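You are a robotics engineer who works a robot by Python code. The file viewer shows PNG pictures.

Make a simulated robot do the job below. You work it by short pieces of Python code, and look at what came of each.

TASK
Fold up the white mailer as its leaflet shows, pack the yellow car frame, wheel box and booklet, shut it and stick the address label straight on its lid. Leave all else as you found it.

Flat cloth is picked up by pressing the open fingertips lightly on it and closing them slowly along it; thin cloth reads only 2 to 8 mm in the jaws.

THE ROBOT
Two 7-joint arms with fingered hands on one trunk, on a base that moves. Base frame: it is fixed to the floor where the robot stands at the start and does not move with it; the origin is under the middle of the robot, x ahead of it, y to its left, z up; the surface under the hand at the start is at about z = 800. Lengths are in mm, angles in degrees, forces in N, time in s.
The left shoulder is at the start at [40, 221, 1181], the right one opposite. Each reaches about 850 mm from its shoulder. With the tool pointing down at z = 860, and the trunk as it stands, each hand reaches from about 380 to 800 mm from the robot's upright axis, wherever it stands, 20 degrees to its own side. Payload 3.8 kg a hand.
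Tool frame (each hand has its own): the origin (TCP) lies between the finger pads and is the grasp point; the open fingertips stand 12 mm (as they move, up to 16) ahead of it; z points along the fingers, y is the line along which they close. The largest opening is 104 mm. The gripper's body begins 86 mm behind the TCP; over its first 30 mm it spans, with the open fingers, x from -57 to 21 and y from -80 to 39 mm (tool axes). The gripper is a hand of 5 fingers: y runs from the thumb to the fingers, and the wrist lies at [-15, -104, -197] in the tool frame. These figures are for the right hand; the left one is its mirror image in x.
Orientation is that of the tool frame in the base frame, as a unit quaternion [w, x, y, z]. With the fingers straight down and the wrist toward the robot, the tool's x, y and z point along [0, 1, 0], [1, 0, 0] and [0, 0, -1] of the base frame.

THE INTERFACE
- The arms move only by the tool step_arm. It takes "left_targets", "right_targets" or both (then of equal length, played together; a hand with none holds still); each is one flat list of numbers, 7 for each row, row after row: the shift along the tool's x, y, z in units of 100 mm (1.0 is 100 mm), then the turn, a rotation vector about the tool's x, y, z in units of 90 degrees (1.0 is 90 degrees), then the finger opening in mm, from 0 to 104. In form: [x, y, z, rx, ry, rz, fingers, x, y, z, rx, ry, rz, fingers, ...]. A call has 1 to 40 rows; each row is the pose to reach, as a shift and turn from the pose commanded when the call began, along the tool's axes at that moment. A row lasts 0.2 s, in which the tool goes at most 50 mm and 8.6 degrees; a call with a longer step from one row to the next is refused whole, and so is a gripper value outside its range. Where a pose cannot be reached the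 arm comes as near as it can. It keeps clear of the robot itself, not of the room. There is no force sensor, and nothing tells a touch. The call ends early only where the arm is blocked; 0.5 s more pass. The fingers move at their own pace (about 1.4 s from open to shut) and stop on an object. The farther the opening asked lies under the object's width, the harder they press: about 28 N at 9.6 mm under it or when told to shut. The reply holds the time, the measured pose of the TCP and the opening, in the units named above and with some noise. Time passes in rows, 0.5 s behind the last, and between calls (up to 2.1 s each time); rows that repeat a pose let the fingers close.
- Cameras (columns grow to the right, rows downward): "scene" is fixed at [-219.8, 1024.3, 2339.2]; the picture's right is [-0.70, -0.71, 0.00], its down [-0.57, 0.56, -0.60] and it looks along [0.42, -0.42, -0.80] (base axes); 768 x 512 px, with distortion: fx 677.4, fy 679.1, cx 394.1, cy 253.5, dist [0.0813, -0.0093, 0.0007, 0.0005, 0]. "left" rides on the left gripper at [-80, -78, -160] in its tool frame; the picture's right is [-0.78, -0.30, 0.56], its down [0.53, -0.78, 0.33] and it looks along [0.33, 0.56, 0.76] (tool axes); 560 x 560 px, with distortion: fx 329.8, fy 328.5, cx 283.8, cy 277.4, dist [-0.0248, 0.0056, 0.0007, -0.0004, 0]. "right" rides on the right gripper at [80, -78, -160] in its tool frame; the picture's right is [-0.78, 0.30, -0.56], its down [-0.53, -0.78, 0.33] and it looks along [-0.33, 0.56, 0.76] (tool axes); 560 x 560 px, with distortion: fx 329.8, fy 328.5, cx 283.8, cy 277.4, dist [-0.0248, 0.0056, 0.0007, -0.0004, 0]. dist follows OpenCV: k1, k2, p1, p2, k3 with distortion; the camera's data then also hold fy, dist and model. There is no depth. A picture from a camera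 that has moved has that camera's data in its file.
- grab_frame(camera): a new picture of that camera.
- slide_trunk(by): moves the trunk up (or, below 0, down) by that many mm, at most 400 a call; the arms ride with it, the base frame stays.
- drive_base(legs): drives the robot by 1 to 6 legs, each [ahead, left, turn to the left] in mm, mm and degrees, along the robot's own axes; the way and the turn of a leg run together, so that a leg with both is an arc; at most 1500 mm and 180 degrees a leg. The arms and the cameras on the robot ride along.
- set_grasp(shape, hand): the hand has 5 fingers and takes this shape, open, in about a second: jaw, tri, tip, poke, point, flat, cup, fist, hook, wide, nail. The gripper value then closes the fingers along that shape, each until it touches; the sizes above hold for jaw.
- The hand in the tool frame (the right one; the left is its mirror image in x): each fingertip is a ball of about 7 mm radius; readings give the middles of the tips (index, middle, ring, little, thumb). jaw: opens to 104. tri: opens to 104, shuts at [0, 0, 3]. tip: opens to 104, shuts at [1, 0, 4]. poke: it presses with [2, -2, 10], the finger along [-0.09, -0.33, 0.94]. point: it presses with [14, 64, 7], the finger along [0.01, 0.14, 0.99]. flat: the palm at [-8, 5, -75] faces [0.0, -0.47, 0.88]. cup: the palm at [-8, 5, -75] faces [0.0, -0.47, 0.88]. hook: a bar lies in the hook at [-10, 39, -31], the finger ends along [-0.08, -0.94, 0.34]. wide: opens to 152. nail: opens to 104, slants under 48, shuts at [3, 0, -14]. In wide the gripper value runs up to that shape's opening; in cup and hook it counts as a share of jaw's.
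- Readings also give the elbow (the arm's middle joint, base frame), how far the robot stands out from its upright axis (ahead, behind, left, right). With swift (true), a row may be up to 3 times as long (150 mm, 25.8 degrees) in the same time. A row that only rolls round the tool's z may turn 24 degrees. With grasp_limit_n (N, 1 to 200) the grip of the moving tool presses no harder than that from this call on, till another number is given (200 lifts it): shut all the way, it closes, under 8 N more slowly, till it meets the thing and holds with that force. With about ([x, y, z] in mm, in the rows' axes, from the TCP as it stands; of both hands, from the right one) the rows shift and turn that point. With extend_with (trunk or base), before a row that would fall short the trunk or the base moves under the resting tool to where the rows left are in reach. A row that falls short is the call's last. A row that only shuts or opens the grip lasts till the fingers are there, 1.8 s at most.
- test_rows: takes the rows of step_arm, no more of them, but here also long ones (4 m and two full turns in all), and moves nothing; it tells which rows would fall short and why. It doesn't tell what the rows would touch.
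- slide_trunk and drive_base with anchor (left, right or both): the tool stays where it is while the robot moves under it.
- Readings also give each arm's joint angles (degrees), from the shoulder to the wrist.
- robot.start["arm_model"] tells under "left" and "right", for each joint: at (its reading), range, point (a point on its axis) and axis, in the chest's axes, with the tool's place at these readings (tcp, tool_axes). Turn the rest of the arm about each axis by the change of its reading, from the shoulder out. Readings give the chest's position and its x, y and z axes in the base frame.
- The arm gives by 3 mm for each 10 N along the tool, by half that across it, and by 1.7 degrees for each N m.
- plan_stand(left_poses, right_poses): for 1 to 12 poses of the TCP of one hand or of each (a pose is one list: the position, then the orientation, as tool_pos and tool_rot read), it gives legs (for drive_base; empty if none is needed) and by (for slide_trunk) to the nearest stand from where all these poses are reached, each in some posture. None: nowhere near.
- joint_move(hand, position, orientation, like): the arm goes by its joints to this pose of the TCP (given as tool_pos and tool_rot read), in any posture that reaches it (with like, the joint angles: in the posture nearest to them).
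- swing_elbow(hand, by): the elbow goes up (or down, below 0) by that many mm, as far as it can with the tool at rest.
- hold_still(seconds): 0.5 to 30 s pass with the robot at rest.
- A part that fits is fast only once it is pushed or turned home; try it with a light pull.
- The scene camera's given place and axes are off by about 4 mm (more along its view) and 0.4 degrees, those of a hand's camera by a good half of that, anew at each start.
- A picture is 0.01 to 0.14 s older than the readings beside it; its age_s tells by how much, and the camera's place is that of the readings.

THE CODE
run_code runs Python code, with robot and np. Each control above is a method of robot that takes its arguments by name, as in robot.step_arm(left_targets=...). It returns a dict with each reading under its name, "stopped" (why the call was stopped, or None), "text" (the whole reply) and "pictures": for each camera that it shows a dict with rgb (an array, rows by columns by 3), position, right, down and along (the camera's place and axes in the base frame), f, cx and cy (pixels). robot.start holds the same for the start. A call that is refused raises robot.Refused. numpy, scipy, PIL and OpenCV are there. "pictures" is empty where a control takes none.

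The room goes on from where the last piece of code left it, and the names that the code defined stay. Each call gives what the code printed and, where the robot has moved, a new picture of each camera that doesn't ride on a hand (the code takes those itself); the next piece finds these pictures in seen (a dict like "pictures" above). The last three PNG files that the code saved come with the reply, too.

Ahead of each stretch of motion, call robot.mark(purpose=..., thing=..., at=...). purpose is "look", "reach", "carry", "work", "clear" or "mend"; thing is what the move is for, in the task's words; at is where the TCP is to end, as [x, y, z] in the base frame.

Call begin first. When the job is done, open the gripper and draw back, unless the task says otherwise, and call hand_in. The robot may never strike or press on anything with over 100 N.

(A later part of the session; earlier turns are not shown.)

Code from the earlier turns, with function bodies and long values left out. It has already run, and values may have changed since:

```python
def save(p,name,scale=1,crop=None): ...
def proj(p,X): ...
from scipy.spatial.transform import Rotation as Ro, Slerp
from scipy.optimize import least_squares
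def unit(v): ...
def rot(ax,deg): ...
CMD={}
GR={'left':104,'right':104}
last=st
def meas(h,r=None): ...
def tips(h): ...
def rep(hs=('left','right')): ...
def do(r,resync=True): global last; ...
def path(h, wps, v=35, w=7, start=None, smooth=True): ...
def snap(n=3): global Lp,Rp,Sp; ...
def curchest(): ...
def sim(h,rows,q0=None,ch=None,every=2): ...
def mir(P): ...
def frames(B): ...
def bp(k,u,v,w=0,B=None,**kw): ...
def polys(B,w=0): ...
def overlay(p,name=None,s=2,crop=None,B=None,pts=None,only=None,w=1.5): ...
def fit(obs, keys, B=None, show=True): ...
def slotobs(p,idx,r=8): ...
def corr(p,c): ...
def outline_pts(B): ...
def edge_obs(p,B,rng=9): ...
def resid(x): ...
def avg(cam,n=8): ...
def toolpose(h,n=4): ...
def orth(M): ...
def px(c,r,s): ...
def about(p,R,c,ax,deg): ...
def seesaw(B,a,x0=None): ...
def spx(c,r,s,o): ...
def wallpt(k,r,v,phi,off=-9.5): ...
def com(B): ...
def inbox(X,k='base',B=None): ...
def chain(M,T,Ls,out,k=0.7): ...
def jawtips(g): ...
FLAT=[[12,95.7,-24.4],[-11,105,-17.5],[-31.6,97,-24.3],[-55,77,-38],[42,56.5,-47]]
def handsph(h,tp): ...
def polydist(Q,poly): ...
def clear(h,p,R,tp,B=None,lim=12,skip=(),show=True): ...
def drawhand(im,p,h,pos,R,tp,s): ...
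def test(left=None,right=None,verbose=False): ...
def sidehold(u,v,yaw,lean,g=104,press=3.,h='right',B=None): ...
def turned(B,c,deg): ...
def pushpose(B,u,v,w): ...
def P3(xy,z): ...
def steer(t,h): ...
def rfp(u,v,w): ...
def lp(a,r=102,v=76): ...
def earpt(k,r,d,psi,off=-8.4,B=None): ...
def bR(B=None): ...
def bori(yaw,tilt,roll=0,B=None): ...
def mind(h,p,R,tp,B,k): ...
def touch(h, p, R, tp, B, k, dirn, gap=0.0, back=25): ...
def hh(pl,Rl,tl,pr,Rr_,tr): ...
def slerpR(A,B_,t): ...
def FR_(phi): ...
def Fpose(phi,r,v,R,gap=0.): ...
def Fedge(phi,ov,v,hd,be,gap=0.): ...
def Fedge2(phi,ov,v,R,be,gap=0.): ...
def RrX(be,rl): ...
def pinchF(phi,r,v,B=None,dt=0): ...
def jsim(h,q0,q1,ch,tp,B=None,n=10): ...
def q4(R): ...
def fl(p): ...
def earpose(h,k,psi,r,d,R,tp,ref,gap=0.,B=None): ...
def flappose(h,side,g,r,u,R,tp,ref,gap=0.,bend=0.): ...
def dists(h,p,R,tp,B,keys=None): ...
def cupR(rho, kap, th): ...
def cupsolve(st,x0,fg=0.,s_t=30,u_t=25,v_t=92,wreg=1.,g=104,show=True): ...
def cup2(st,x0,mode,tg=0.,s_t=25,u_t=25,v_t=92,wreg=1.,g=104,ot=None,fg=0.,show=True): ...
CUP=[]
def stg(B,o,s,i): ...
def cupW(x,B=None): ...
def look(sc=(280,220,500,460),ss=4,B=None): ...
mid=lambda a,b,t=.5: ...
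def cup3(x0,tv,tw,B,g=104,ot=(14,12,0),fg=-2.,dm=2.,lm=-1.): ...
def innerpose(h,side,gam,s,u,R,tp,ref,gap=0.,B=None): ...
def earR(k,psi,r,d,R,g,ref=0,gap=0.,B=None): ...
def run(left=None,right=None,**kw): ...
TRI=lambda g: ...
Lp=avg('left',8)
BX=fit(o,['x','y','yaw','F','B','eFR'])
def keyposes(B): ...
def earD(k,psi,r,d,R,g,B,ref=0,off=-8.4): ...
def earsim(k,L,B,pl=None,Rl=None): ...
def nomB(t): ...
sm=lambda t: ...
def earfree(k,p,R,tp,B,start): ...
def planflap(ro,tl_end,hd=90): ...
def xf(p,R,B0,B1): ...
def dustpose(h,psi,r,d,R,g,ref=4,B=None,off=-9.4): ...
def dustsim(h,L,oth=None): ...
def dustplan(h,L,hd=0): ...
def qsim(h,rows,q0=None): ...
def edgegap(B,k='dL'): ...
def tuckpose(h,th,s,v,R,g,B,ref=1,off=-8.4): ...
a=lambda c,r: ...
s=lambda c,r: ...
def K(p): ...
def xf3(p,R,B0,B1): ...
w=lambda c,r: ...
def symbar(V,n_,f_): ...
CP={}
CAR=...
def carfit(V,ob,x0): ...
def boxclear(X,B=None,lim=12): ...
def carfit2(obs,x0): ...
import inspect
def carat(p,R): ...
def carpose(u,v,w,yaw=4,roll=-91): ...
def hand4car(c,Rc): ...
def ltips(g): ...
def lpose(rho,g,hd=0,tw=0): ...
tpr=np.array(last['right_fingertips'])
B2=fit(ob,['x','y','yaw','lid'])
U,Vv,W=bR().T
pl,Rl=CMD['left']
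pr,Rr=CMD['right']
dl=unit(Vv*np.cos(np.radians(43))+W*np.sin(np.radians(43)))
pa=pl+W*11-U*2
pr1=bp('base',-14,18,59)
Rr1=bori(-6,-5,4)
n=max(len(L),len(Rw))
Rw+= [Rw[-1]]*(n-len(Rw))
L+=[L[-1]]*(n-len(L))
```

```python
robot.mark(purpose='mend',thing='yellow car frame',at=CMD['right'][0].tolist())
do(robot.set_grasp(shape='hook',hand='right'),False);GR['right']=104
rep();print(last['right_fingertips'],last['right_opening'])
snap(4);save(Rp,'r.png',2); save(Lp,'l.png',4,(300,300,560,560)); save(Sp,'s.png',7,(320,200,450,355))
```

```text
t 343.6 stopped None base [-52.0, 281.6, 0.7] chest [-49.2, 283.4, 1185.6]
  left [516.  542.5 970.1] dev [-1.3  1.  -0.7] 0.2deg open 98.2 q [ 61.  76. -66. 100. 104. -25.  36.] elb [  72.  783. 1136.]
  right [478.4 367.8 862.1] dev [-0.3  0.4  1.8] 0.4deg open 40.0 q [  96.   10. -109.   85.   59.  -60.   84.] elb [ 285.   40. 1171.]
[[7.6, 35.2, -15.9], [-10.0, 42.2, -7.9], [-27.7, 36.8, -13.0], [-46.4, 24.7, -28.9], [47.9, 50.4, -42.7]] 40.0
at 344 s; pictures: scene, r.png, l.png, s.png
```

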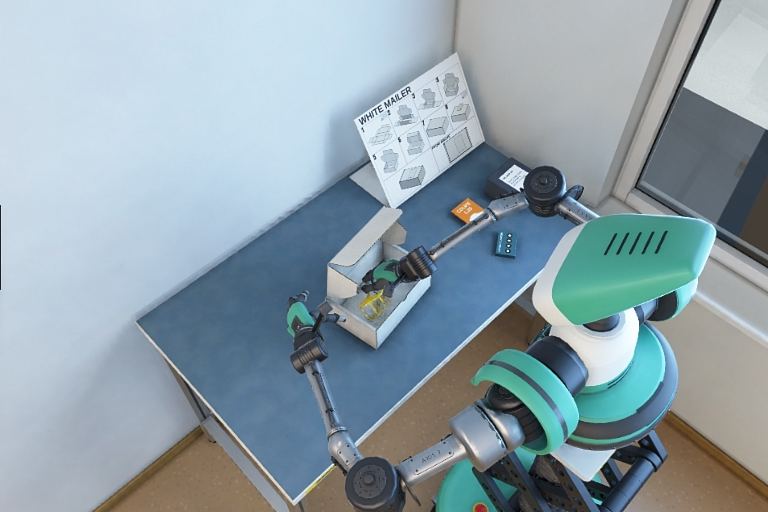

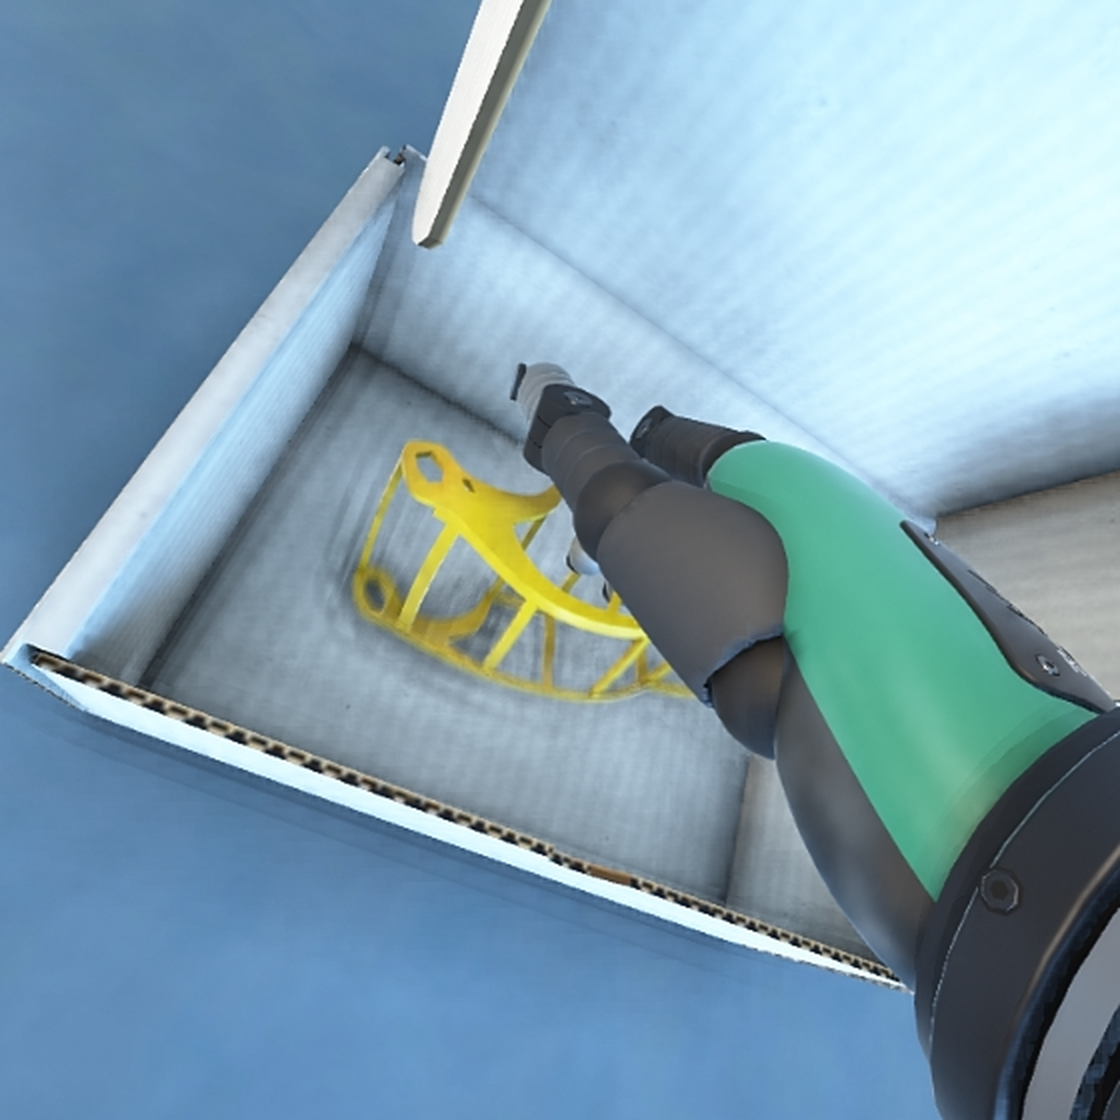

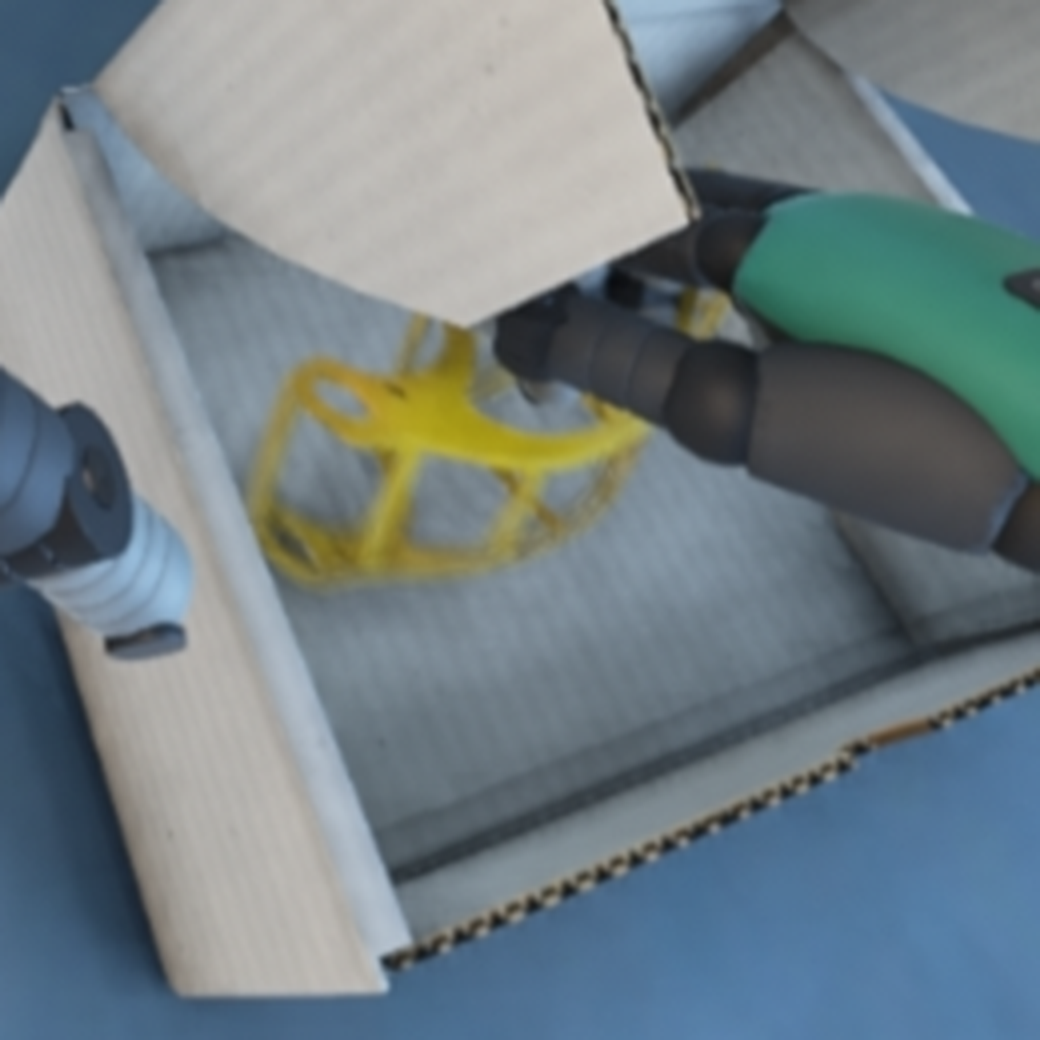

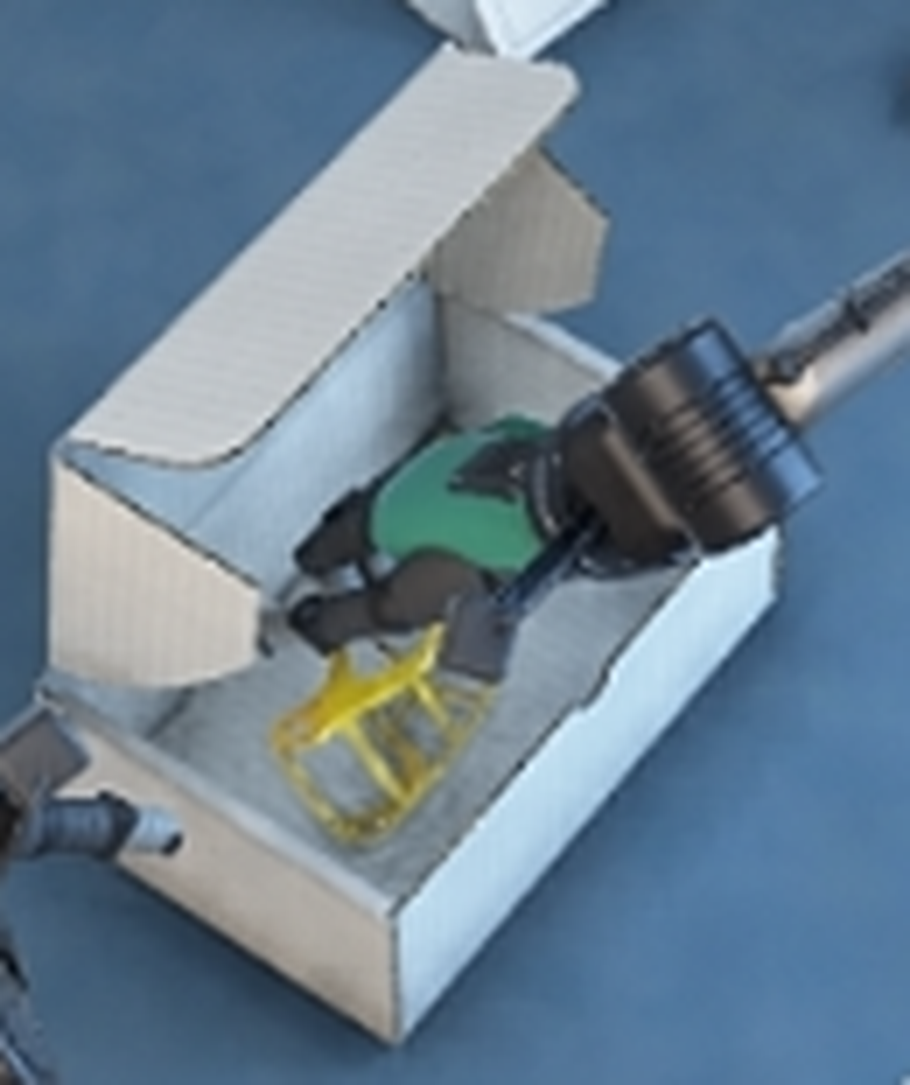

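```python
snap(4);save(Rp,'r.png',6,(165,200,365,370)); save(Lp,'l.png',6,(340,330,520,470)); save(Sp,'s.png',7,(315,195,445,350))
```

```text
at 344 s; pictures: r.png, l.png, s.png
```

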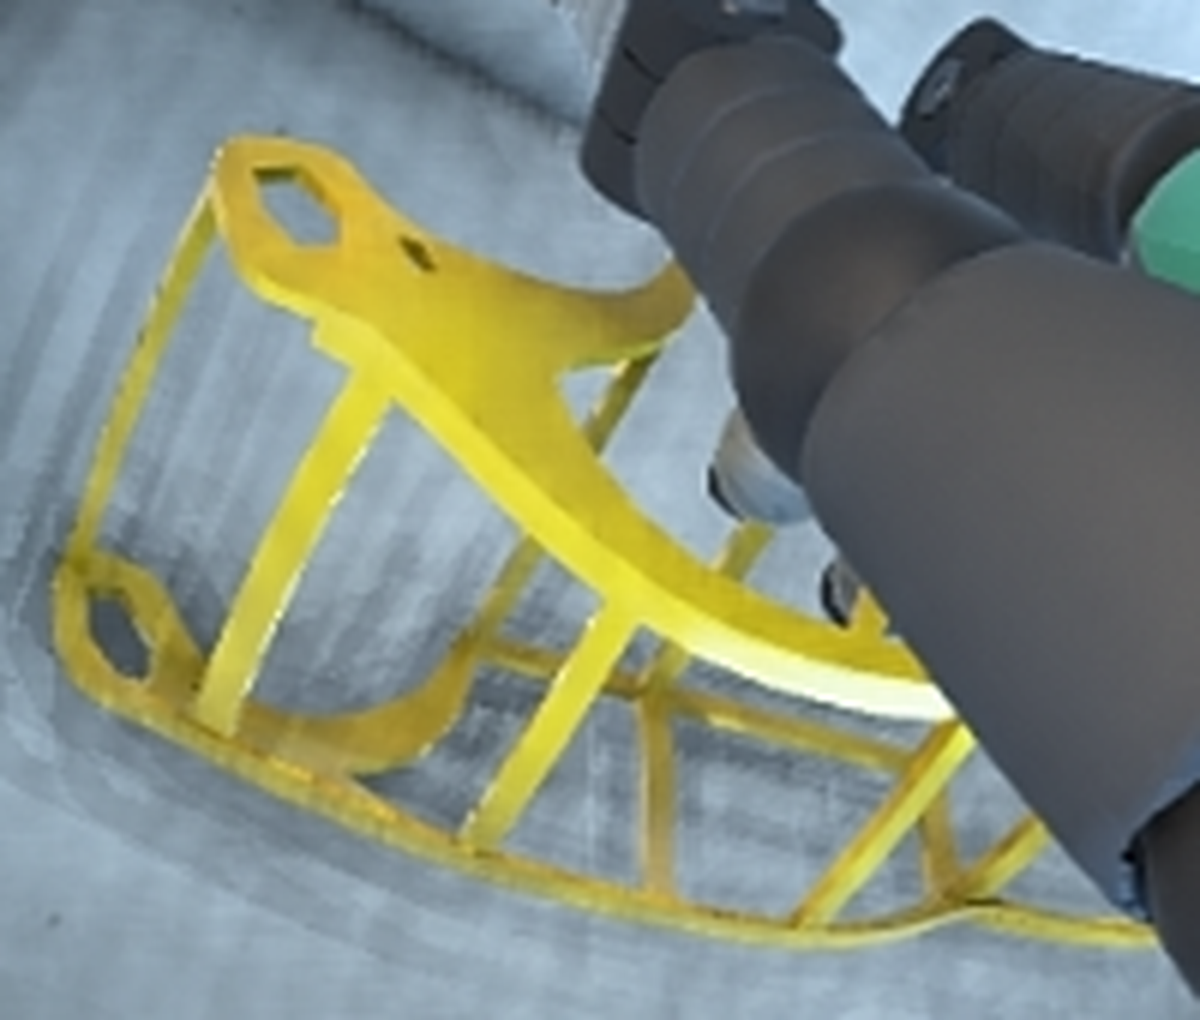

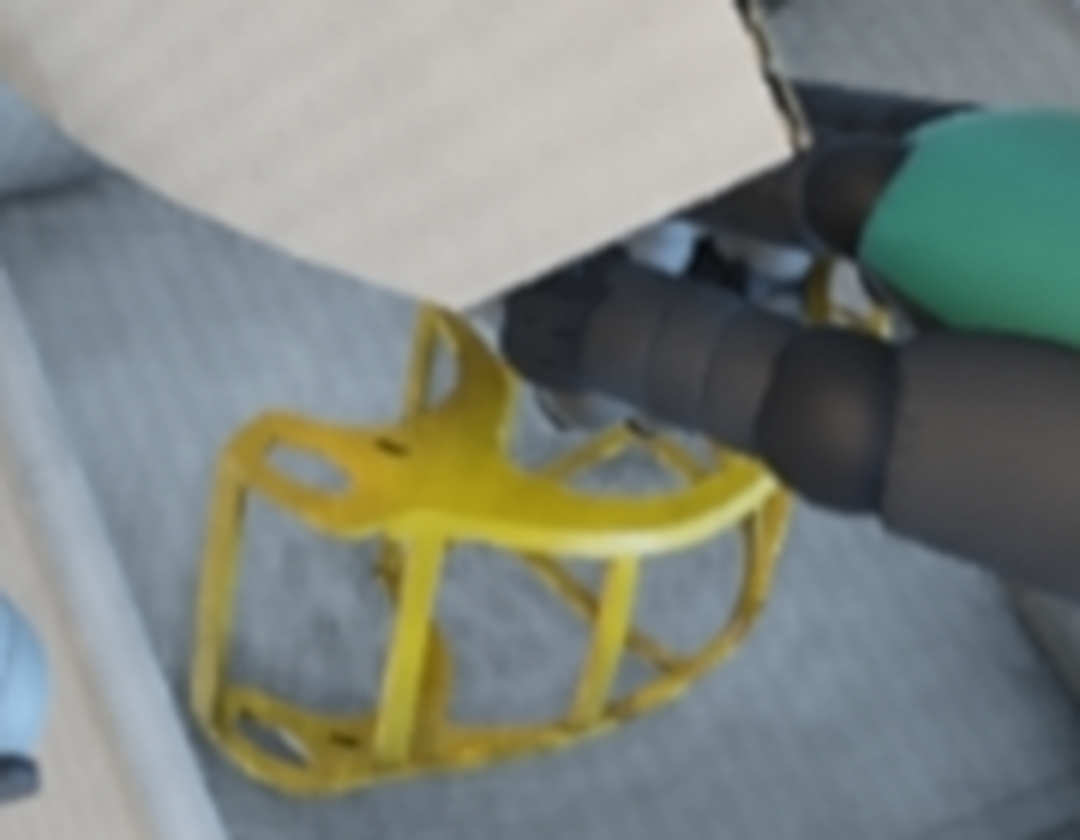

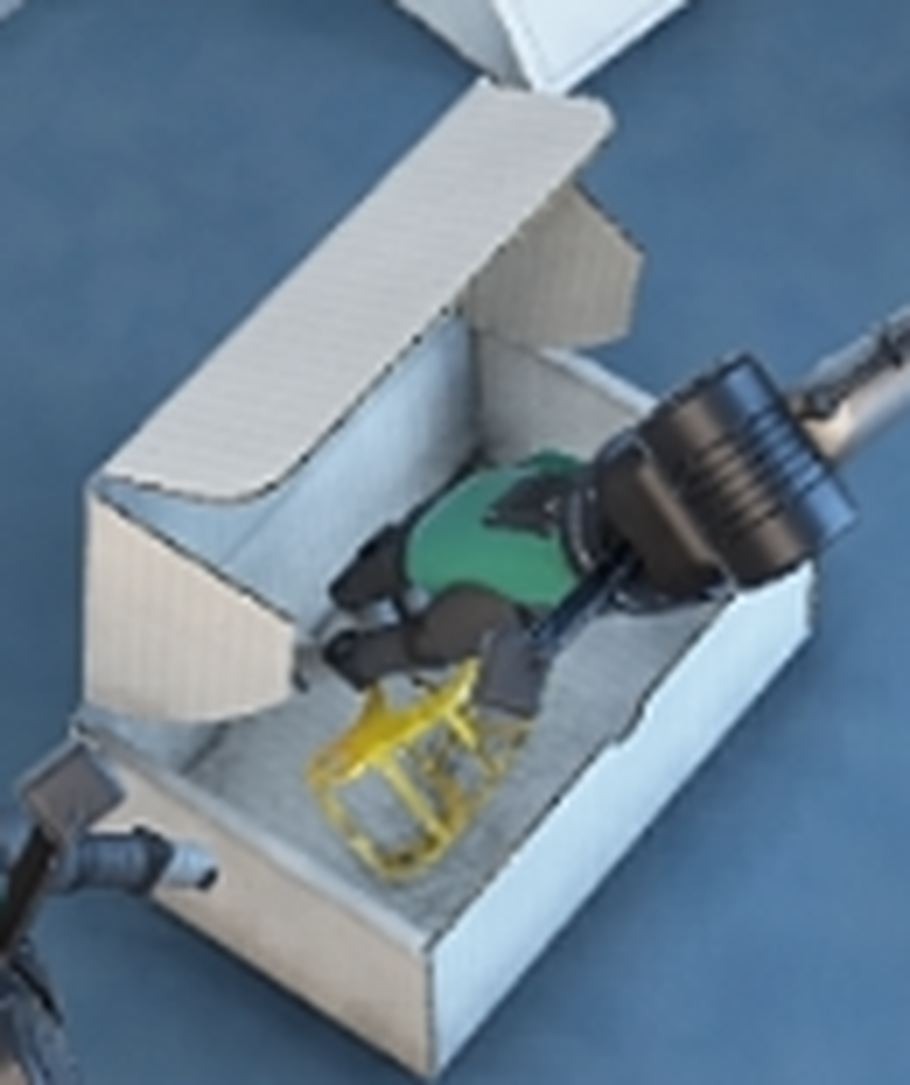

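```python
oR=(165,200);oL=(340,330);oS=(315,195)
obs=[(Rp,'rrF',spx(632,595,6,oR)),(Rp,'rrN',spx(478,850,6,oR)),(Rp,'bootF',spx(378,362,6,oR)),(Rp,'bootN',spx(210,740,6,oR)),(Rp,'sillR',spx(478,645,6,oR)),(Rp,'Bbot',spx(652,690,6,oR)),(Rp,'Btop',spx(658,910,6,oR)),(Rp,'frN',spx(805,928,6,oR)),(Rp,'sillF',spx(915,770,6,oR)),
(Lp,'rrF',spx(628,548,6,oL)),(Lp,'rrN',spx(585,728,6,oL)),(Lp,'bootF',spx(428,528,6,oL)),(Lp,'bootN',spx(390,770,6,oL)),(Lp,'Btop',spx(685,675,6,oL)),(Lp,'sillRF',spx(430,303,6,oL))]
p,R=meas('right')
c0,R0_=carpose(0,10,40,0,-60)
ct,cR_=carfit2(obs,np.r_[c0,Ro.from_matrix(R0_).as_rotvec()])
ob=[(Sp,'oL',(-81,124),spx(432,1080,7,oS)),(Sp,'oL',(-81,212),spx(428,952,7,oS)),(Sp,'lid',(322,112),spx(97,483,7,oS)),(Sp,'lid',(322,-112),spx(483,80,7,oS)),(Sp,'oR',(-81,-124),spx(812,632,7,oS)),
(Rp,'B',(168,122),px(405,150,2)),(Rp,'base',(78,116,1.4),px(352,345,2)),(Rp,'oL',(-81,212),px(3,660,2)),(Rp,'F',(-168,10),px(590,870,2)),(Lp,'oL',(-81,212),spx(178,992,4,(300,300))),(Lp,'B',(168,122),spx(65,92,4,(300,300)))]
B2=fit(ob,['x','y','yaw','lid'])
print('car axes in box',(bR(B2).T@cR_).round(2).tolist(),inbox(ct,B=B2),inbox(p,B=B2))
print(inbox(CAR@cR_.T+ct,B=B2).round().tolist())
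print('tips in car',(tips('right')-ct)@cR_)
HOOK=np.array(last['right_fingertips'])
S,N=handsph('right',HOOK)
Xc=((S[:,:3]@R.T+p)-ct)@cR_
for n_,x,r in zip(N,Xc,S[:,3]):
    if n_[:-1] in('index','middle','ring','little') and x[0]<45: print(n_,x,r.round(1))
clear('right',p,R,HOOK,B2,lim=40)
```

```text
res [ 0.2 -0.1 -1.7 -0.6 -0.6  2.8  0.4 -3.  -3.2  1.8  1.1  1.1  3.9  1.  -4.8 -2.6  0.9  0.5  0.  -0.7  0.5 -0.5  0.4  1.1  1.2 -1.7  1.5 -1.5  0.4 -0.8]
{'x': 510.4, 'y': 358.7, 'yaw': 8.2, 'lid': 10.0} res [ -1.2   0.6  -1.4   1.6  -1.   -0.5   1.5  -0.1   0.5   0.5   1.   -3.8   1.5  -4.5  -0.4  -6.6 -20.9  -2.4  42.8  -5.6  -3.5  -0.9]
car axes in box [[0.5, -0.22, -0.84], [0.13, 0.98, -0.18], [0.86, -0.02, 0.51]] [11.   7.3 46.3] [-30.3  13.6  60.8]
[[4.0, -36.0, 21.0], [-10.0, 29.0, 19.0], [-23.0, 74.0, 22.0], [9.0, -71.0, 24.0], [-6.0, -75.0, 33.0], [-35.0, 68.0, 30.0], [-40.0, 1.0, 51.0], [-34.0, -18.0, 51.0], [-41.0, 21.0, 49.0], [35.0, -28.0, 74.0], [21.0, 37.0, 72.0], [6.0, 82.0, 72.0], [39.0, -64.0, 76.0], [25.0, -67.0, 86.0], [-7.0, 76.0, 80.0], [-19.0, 7.0, 89.0], [-13.0, -12.0, 89.0], [-20.0, 27.0, 87.0]]
tips in car [[ 22.8  11.2  15.9]
 [ 14.8  -6.6   9.5]
 [ 13.3 -22.8  19.8]
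 [ 18.5 -39.3  40.9]
 [ 61.5  42.9   7.2]]
index2 [42.3  4.8  5.2] 8.2
index2 [35.6  6.   4.4] 8.0
index3 [35.6  6.   4.4] 7.5
index3 [31.4  7.7  8.2] 7.3
index3 [27.1  9.5 12.1] 7.2
index3 [22.8 11.2 15.9] 7.0
middle2 [ 42.8 -14.1   4.3] 8.5
middle2 [ 36.3 -12.9   2.6] 8.2
middle2 [ 29.9 -11.6   1. ] 8.0
middle3 [ 29.9 -11.6   1. ] 7.5
middle3 [ 24.9 -10.    3.8] 7.3
middle3 [19.8 -8.3  6.7] 7.2
middle3 [14.8 -6.6  9.5] 7.0
ring2 [ 40.2 -30.6  11.9] 8.5
ring2 [ 33.7 -29.2  10.7] 8.2
ring2 [ 27.2 -27.8   9.5] 8.0
ring3 [ 27.2 -27.8   9.5] 7.5
ring3 [ 22.6 -26.1  12.9] 7.3
ring3 [ 17.9 -24.4  16.3] 7.2
ring3 [ 13.3 -22.8  19.8] 7.0
little2 [ 40.  -46.   31.8] 8.5
little2 [ 34.5 -44.8  31.1] 8.2
little2 [ 28.9 -43.6  30.5] 8.0
little3 [ 28.9 -43.6  30.5] 7.5
little3 [ 25.4 -42.2  34. ] 7.3
little3 [ 21.9 -40.8  37.5] 7.2
little3 [ 18.5 -39.3  40.9] 7.0
{'B': ('middle1', 39), 'lid': ('middle1', 36), 'dL': ('thumb2', 40)}
at 344 s; pictures: none, as the robot has not moved
```

```python
def carfit3(obs,x0):
    f=lambda x:np.concatenate([proj(V,Ro.from_rotvec(x[3:6]).as_matrix()@(CP[k]*x[6])+x[:3])[0]-c for V,k,c in obs])
    r=least_squares(f,np.r_[x0,1.0]);print('res',r.fun.round(1),'scale %.3f'%r.x[6]);return r.x[:3],Ro.from_rotvec(r.x[3:6]).as_matrix(),r.x[6]
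obs2=obs+[(Sp,'bootF',spx(365,757,7,oS)),(Sp,'bootN',spx(425,855,7,oS)),(Sp,'rrF',spx(440,708,7,oS)),(Sp,'rrN',spx(490,778,7,oS))]
ct,cR_,sc_=carfit3(obs2,np.r_[ct,Ro.from_matrix(cR_).as_rotvec()])
ob2=ob[:8]+[(Lp,'oL',(-81,212),spx(385,992,4,(300,300))),(Lp,'B',(168,122),spx(65,92,4,(300,300))),(Lp,'F',(-168,10),spx(850,750,4,(300,300)))]
B2=fit(ob2,['x','y','yaw','lid'])
print('car axes in box',(bR(B2).T@cR_).round(2).tolist(),inbox(ct,B=B2),inbox(p,B=B2))
print(inbox(CAR*sc_@cR_.T+ct,B=B2).round().tolist())
print('tips in car',(tips('right')-ct)@cR_)
for t in tips('right'): print((proj(Rp,t)[0]-np.array(oR)+.5)*6,(proj(Lp,t)[0]-np.array(oL)+.5)*6)
overlay(Rp,'r.png',2,None,B2,pts=tips('right'));overlay(Lp,'l.png',2,None,B2,pts=tips('right'))
```

```text
res [ 0.7  0.1 -1.9 -0.  -0.8  2.2 -0.6 -2.9 -3.6  1.4  1.1  0.8  4.2  1.7 -4.3 -2.   1.4  0.3 -0.  -0.9 -0.  -0.3 -0.2  0.8  0.1 -1.4  1.2 -1.5 -0.2 -2.   2.3
 -0.3  2.6 -3.   1.   0.1  0.6 -0.6] scale 1.024
{'x': 510.1, 'y': 357.4, 'yaw': 9.1, 'lid': 9.8} res [ 0.1  0.4 -0.1  1.4 -0.4 -0.2  0.9 -0.5  0.5 -0.4 -0.7 -1.8  0.3 -2.6  2.6  2.2 -4.2 -2.5 -2.9  1.2  3.1  4.9]
car axes in box [[0.49, -0.21, -0.85], [0.12, 0.98, -0.17], [0.86, -0.02, 0.51]] [12.8  7.6 45. ] [-29.7  15.3  60.8]
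[[6.0, -36.0, 18.0], [-8.0, 30.0, 17.0], [-21.0, 77.0, 20.0], [10.0, -73.0, 22.0], [-6.0, -76.0, 30.0], [-34.0, 71.0, 29.0], [-40.0, 2.0, 50.0], [-34.0, -18.0, 49.0], [-41.0, 23.0, 47.0], [37.0, -29.0, 73.0], [23.0, 37.0, 72.0], [9.0, 84.0, 71.0], [41.0, -66.0, 75.0], [25.0, -69.0, 85.0], [-5.0, 78.0, 80.0], [-18.0, 7.0, 89.0], [-12.0, -13.0, 88.0], [-19.0, 28.0, 86.0]]
tips in car [[ 23.5  12.4  17.4]
 [ 15.5  -5.5  11.1]
 [ 14.2 -21.6  21.4]
 [ 19.5 -38.   42.6]
 [ 62.   44.1   8.2]]
[799.5 435.2] [567.4 360. ]
[897.3 497.1] [598.2 332.3]
[1036.7  607.6] [715.6 337.5]
[1250.4  755.1] [908.7 348.8]
[675.9 -48.2] [407.  201.6]
at 344 s; pictures: r.png, l.png
```

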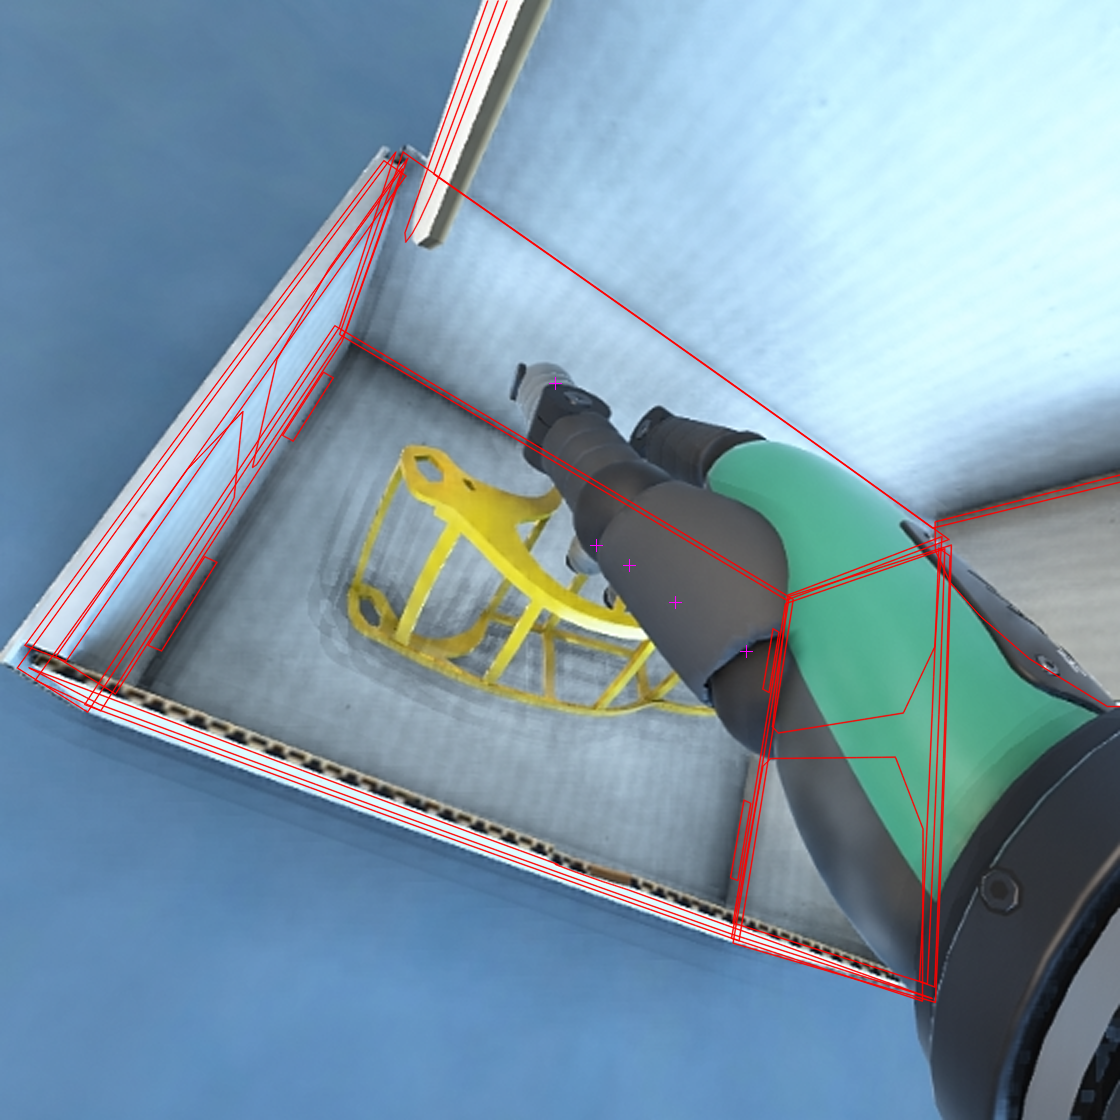

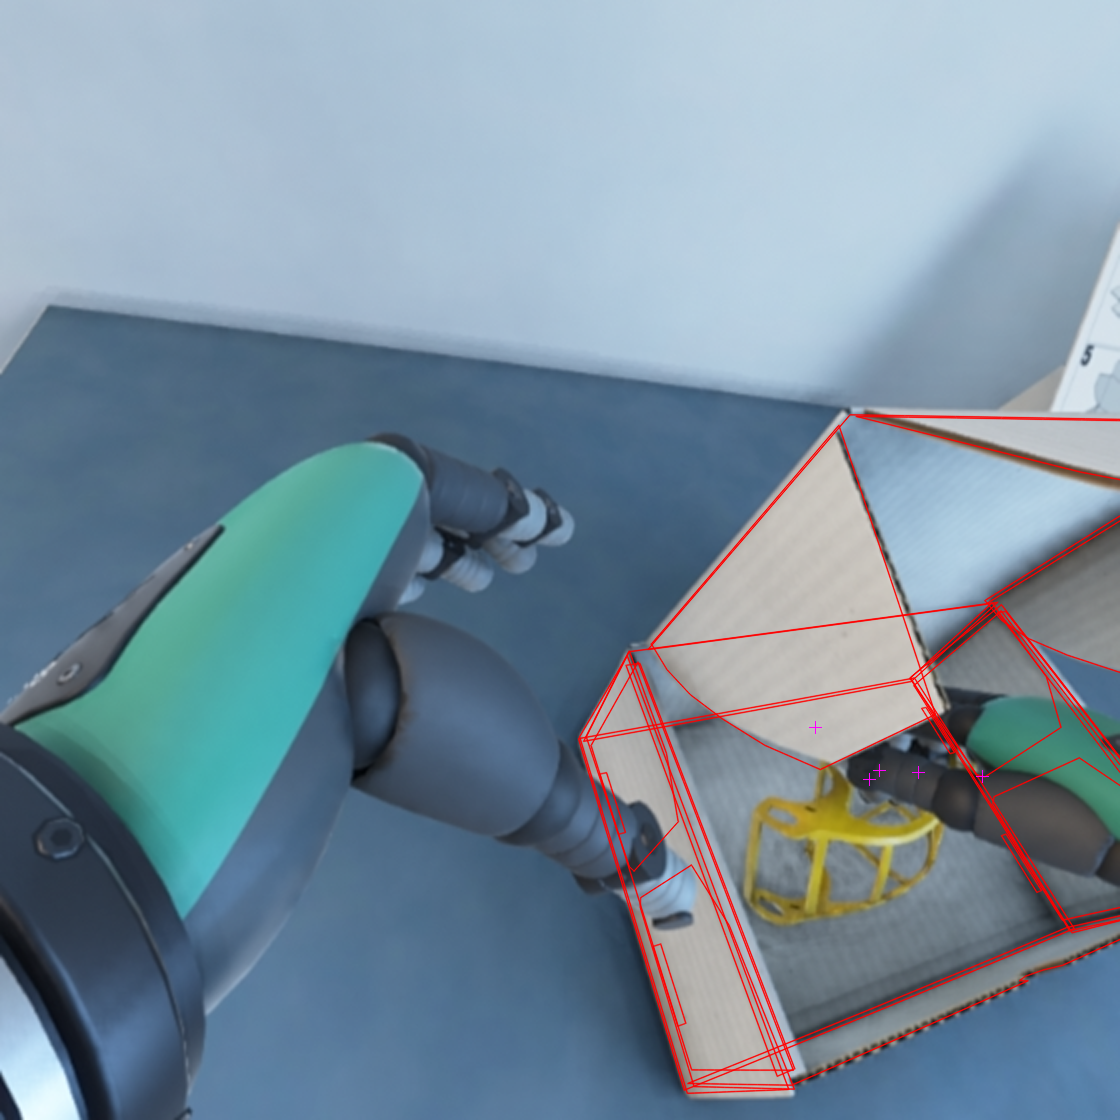

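```python
BX.update(B2);BX['dL']=101;U,Vv,W=bR().T
pr,Rr=CMD['right']
wp=cR_@np.array([28,-12,14.])+ct+(pr-meas('right')[0]);print(inbox(wp))
off=Rr.T@(wp-pr)
R4=rot(Vv,-12)@rot(W,-6)@Rr
def hp(du,dw,R=R4): return wp+U*du+W*dw-R@off
wps=[(hp(-4,-12,slerpR(Rr,R4,.7)),slerpR(Rr,R4,.7),104,6),(hp(-2,-18),R4,104,5),(hp(8,-23),R4,104,6),(hp(18,-30),R4,104,6),(hp(40,-17),R4,104,6),(hp(42,-2),R4,104,8)]
Rw=path('right',wps,w=4)
for r in Rw: print(inbox(r[0]).round(),inbox(r[0]+r[1]@HOOK[2]).round(),clear('right',r[0],r[1],HOOK,lim=15,show=False))
print(qsim('right',Rw));test(None,Rw)
```

```text
[17.5 -3.7 74.6]
[-29.  16.  53.] [  5. -16.  63.] {}
[-29.  17.  48.] [  4. -15.  59.] {}
[-29.  18.  42.] [  3. -15.  54.] {}
[-28.  19.  38.] [  4. -15.  51.] {}
[-26.  19.  33.] [  5. -15.  48.] {}
[-22.  20.  30.] [  8. -15.  45.] {}
[-17.  20.  28.] [ 14. -15.  42.] {}
[-12.  20.  25.] [ 18. -15.  39.] {}
[-7. 20. 22.] [ 23. -15.  36.] {}
[-3. 20. 22.] [ 28. -15.  36.] {}
[ 2. 20. 24.] [ 33. -15.  39.] {}
[ 7. 20. 27.] [ 37. -15.  42.] {'B': ('middle1', 12), 'lid': ('index1', 13)}
[12. 20. 30.] [ 42. -15.  45.] {'B': ('middle1', 7), 'lid': ('index1', 8)}
[17. 20. 33.] [ 47. -15.  47.] {'B': ('middle1', 2), 'lid': ('index1', 2)}
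[18. 20. 41.] [ 48. -15.  55.] {'B': ('middle1', 2), 'lid': ('index1', 1)}
[19. 20. 48.] [ 49. -15.  62.] {'B': ('middle2', 2), 'lid': ('index1', -1)}
('emax 0 mmin 32 dq 7', array([ 69.,   9., -81.,  79.,  22., -70.,  79.]))
right 16 rows: every row is in reach
at 344 s; pictures: scene
```

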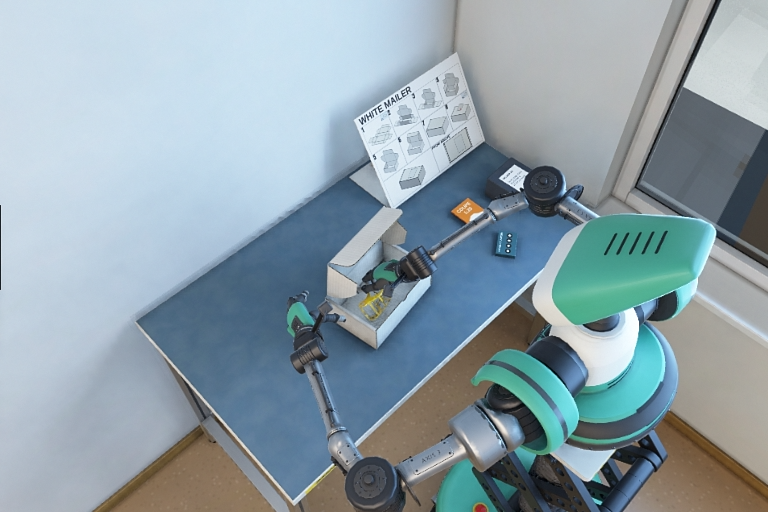

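```python
wps=[(hp(-9,-12,slerpR(Rr,R4,.7)),slerpR(Rr,R4,.7),104,6),(hp(-8,-18),R4,104,5),(hp(2,-23),R4,104,6),(hp(13,-31),R4,104,6)]
Rw=path('right',wps,w=4)
robot.mark(purpose='carry',thing='yellow car frame',at=Rw[-1][0].tolist())
if test(None,Rw): run(None,Rw)
print(last['right_fingertips'],last['right_opening'])
snap(4);save(Rp,'r.png',4,(130,150,430,420)); save(Lp,'l.png',6,(340,330,520,470)); save(Sp,'s.png',7,(315,195,445,350))
```

```text
right 10 rows: every row is in reach
t 346.7 stopped None base [-52.0, 281.6, 0.7] chest [-49.4, 283.3, 1186.1]
  left [515.8 542.9 970.8] dev [-1.5  1.4  0. ] 0.2deg open 98.2 q [ 61.  76. -66. 100. 104. -25.  36.] elb [  73.  780. 1138.]
  right [497.5 375.1 822.3] dev [ 0.4 -0.1  2. ] 0.2deg open 39.5 q [  91.    7. -114.   84.   38.  -60.  105.] elb [ 283.   53. 1144.]
[[8.1, 33.0, -16.5], [-10.8, 35.8, -10.0], [-27.7, 32.2, -15.2], [-45.3, 21.4, -29.1], [49.3, 49.0, -41.8]] 39.5
at 347 s; pictures: scene, r.png, l.png, s.png
```

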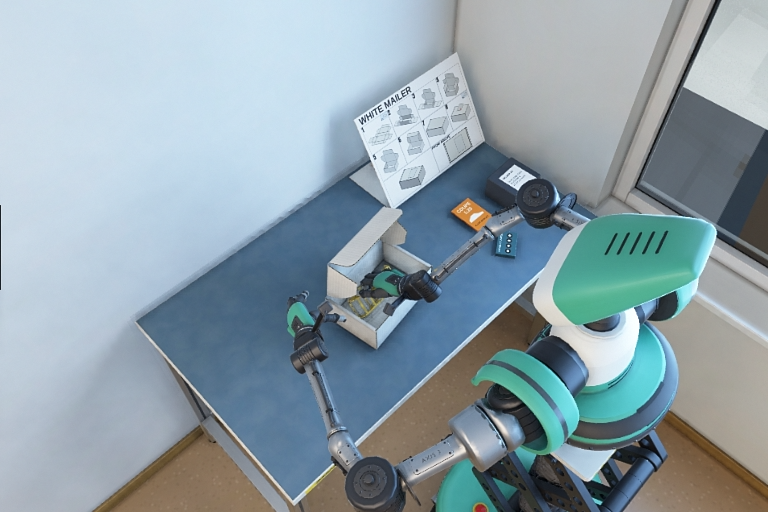

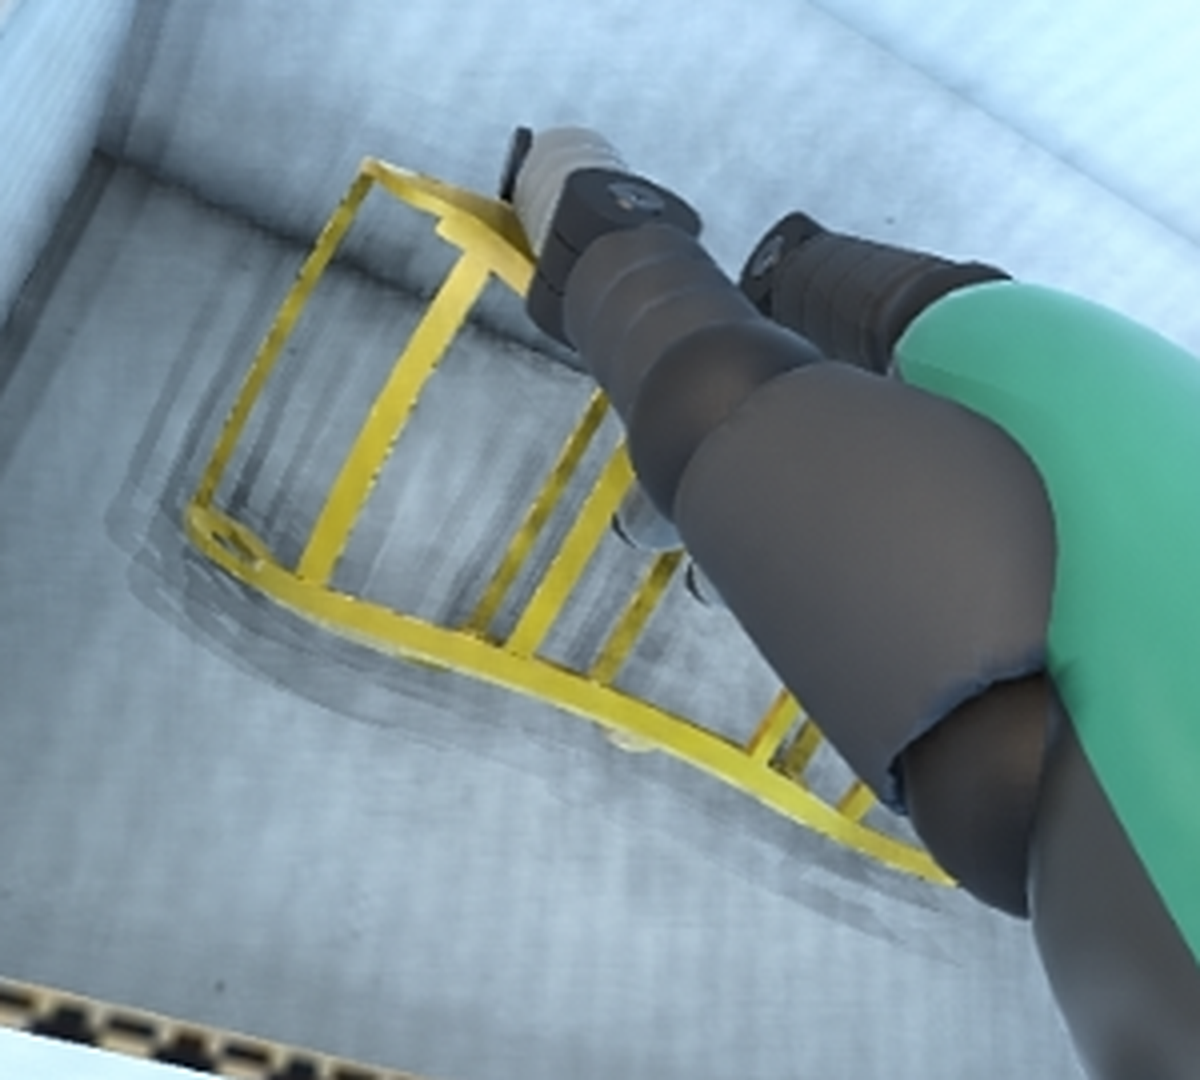

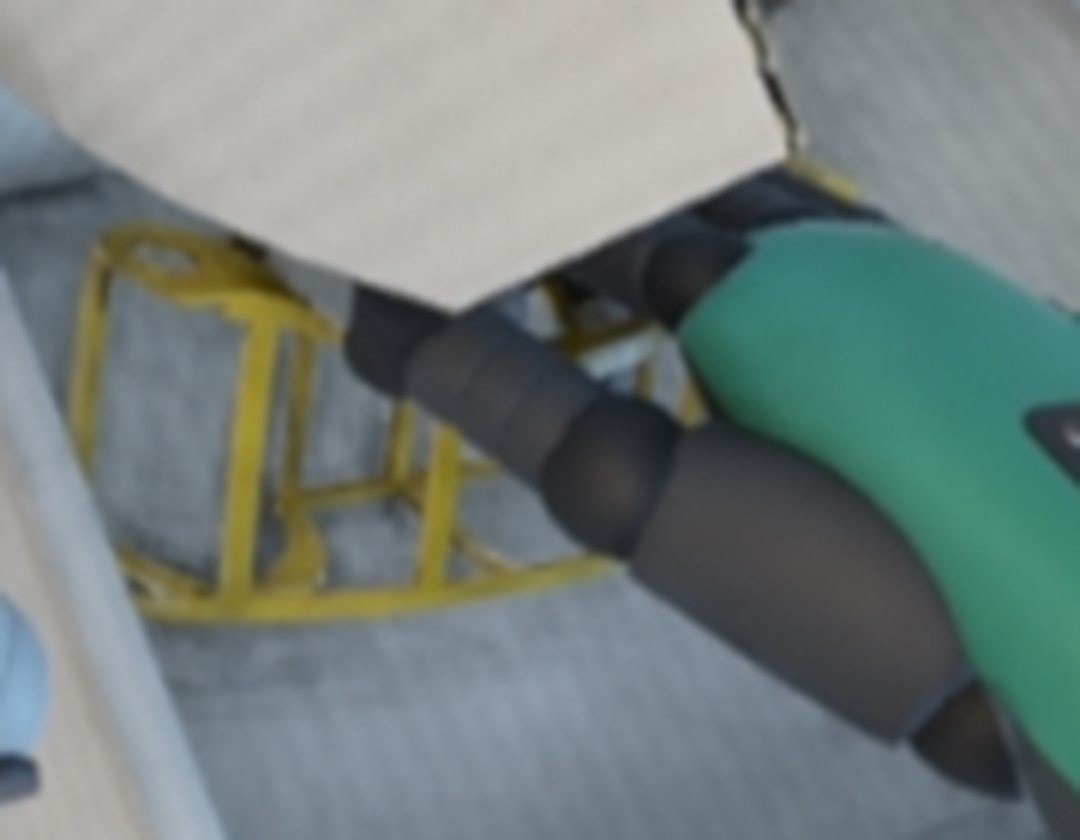

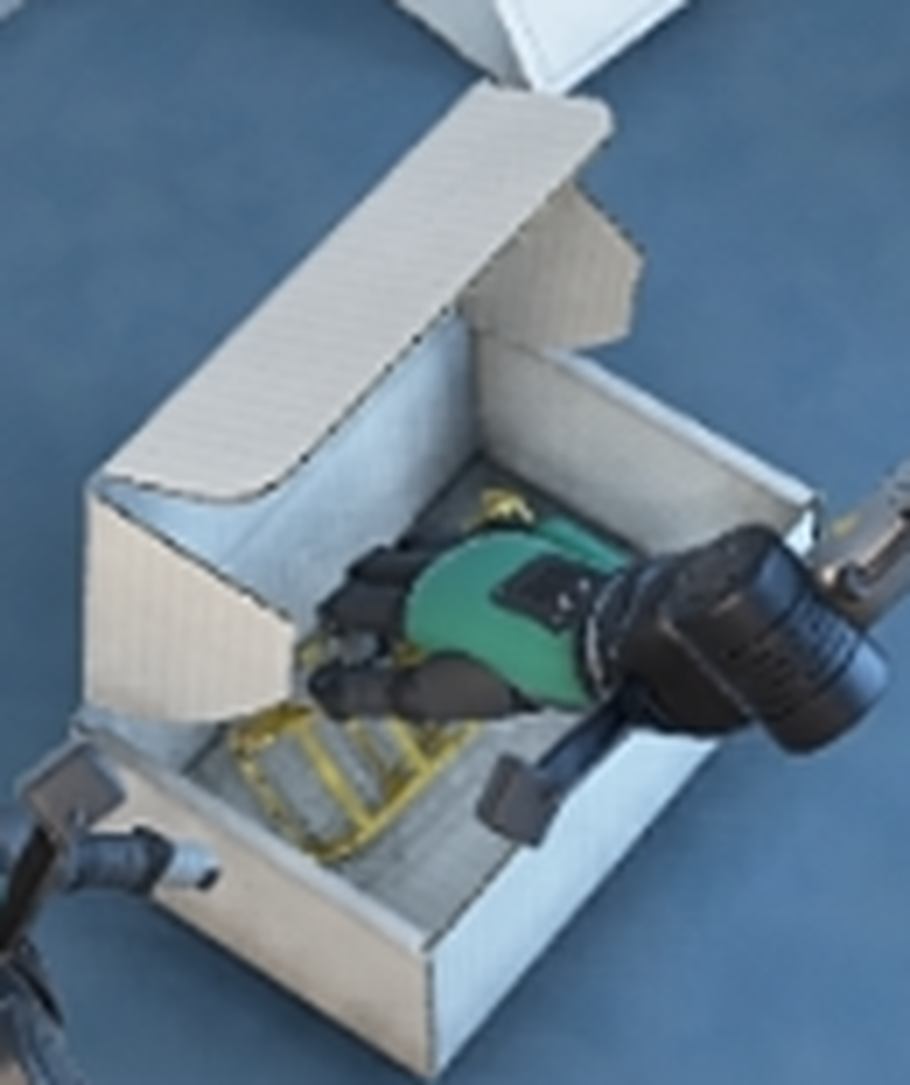

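```python
HOOK=np.array(last['right_fingertips'])
pr,Rr=CMD['right'];print(inbox(pr))
Rw=path('right',[(pr+U*14+W*4,Rr,104,5),(pr+U*24+W*13,Rr,104,5),(pr+U*24+W*24,Rr,104,6)])
for r in Rw[-3:]: print(inbox(r[0]).round(),clear('right',r[0],r[1],HOOK,lim=15,show=False))
robot.mark(purpose='clear',thing='yellow car frame',at=Rw[-1][0].tolist())
if test(None,Rw): run(None,Rw)
print(last['right_fingertips'],last['right_opening'])
snap(4);save(Rp,'r.png',4,(130,150,430,420)); save(Lp,'l.png',6,(340,330,520,470)); save(Sp,'s.png',7,(315,195,445,350))
```

```text
[-10.1  19.6  19. ]
[14. 20. 32.] {'B': ('index1', 6), 'lid': ('index1', 6)}
[14. 20. 37.] {'B': ('index1', 7), 'lid': ('index1', 5)}
[14. 20. 43.] {'B': ('middle1', 8), 'lid': ('index1', 5)}
right 8 rows: every row is in reach
t 348.9 stopped None base [-52.0, 281.6, 0.7] chest [-49.5, 283.6, 1186.5]
  left [516.  542.9 970.5] dev [-1.3  1.4 -0.3] 0.2deg open 98.2 q [ 61.  76. -66. 100. 104. -25.  36.] elb [  73.  780. 1138.]
  right [519.9 380.6 846.4] dev [-0.9  1.6  2.1] 0.5deg open 40.3 q [  93.    6. -113.   80.   42.  -58.  100.] elb [ 284.   60. 1156.]
[[8.1, 33.0, -16.5], [-10.3, 37.0, -9.4], [-27.7, 32.2, -15.2], [-45.3, 21.4, -29.1], [49.3, 49.0, -41.8]] 40.3
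at 349 s; pictures: scene, r.png, l.png, s.png
```

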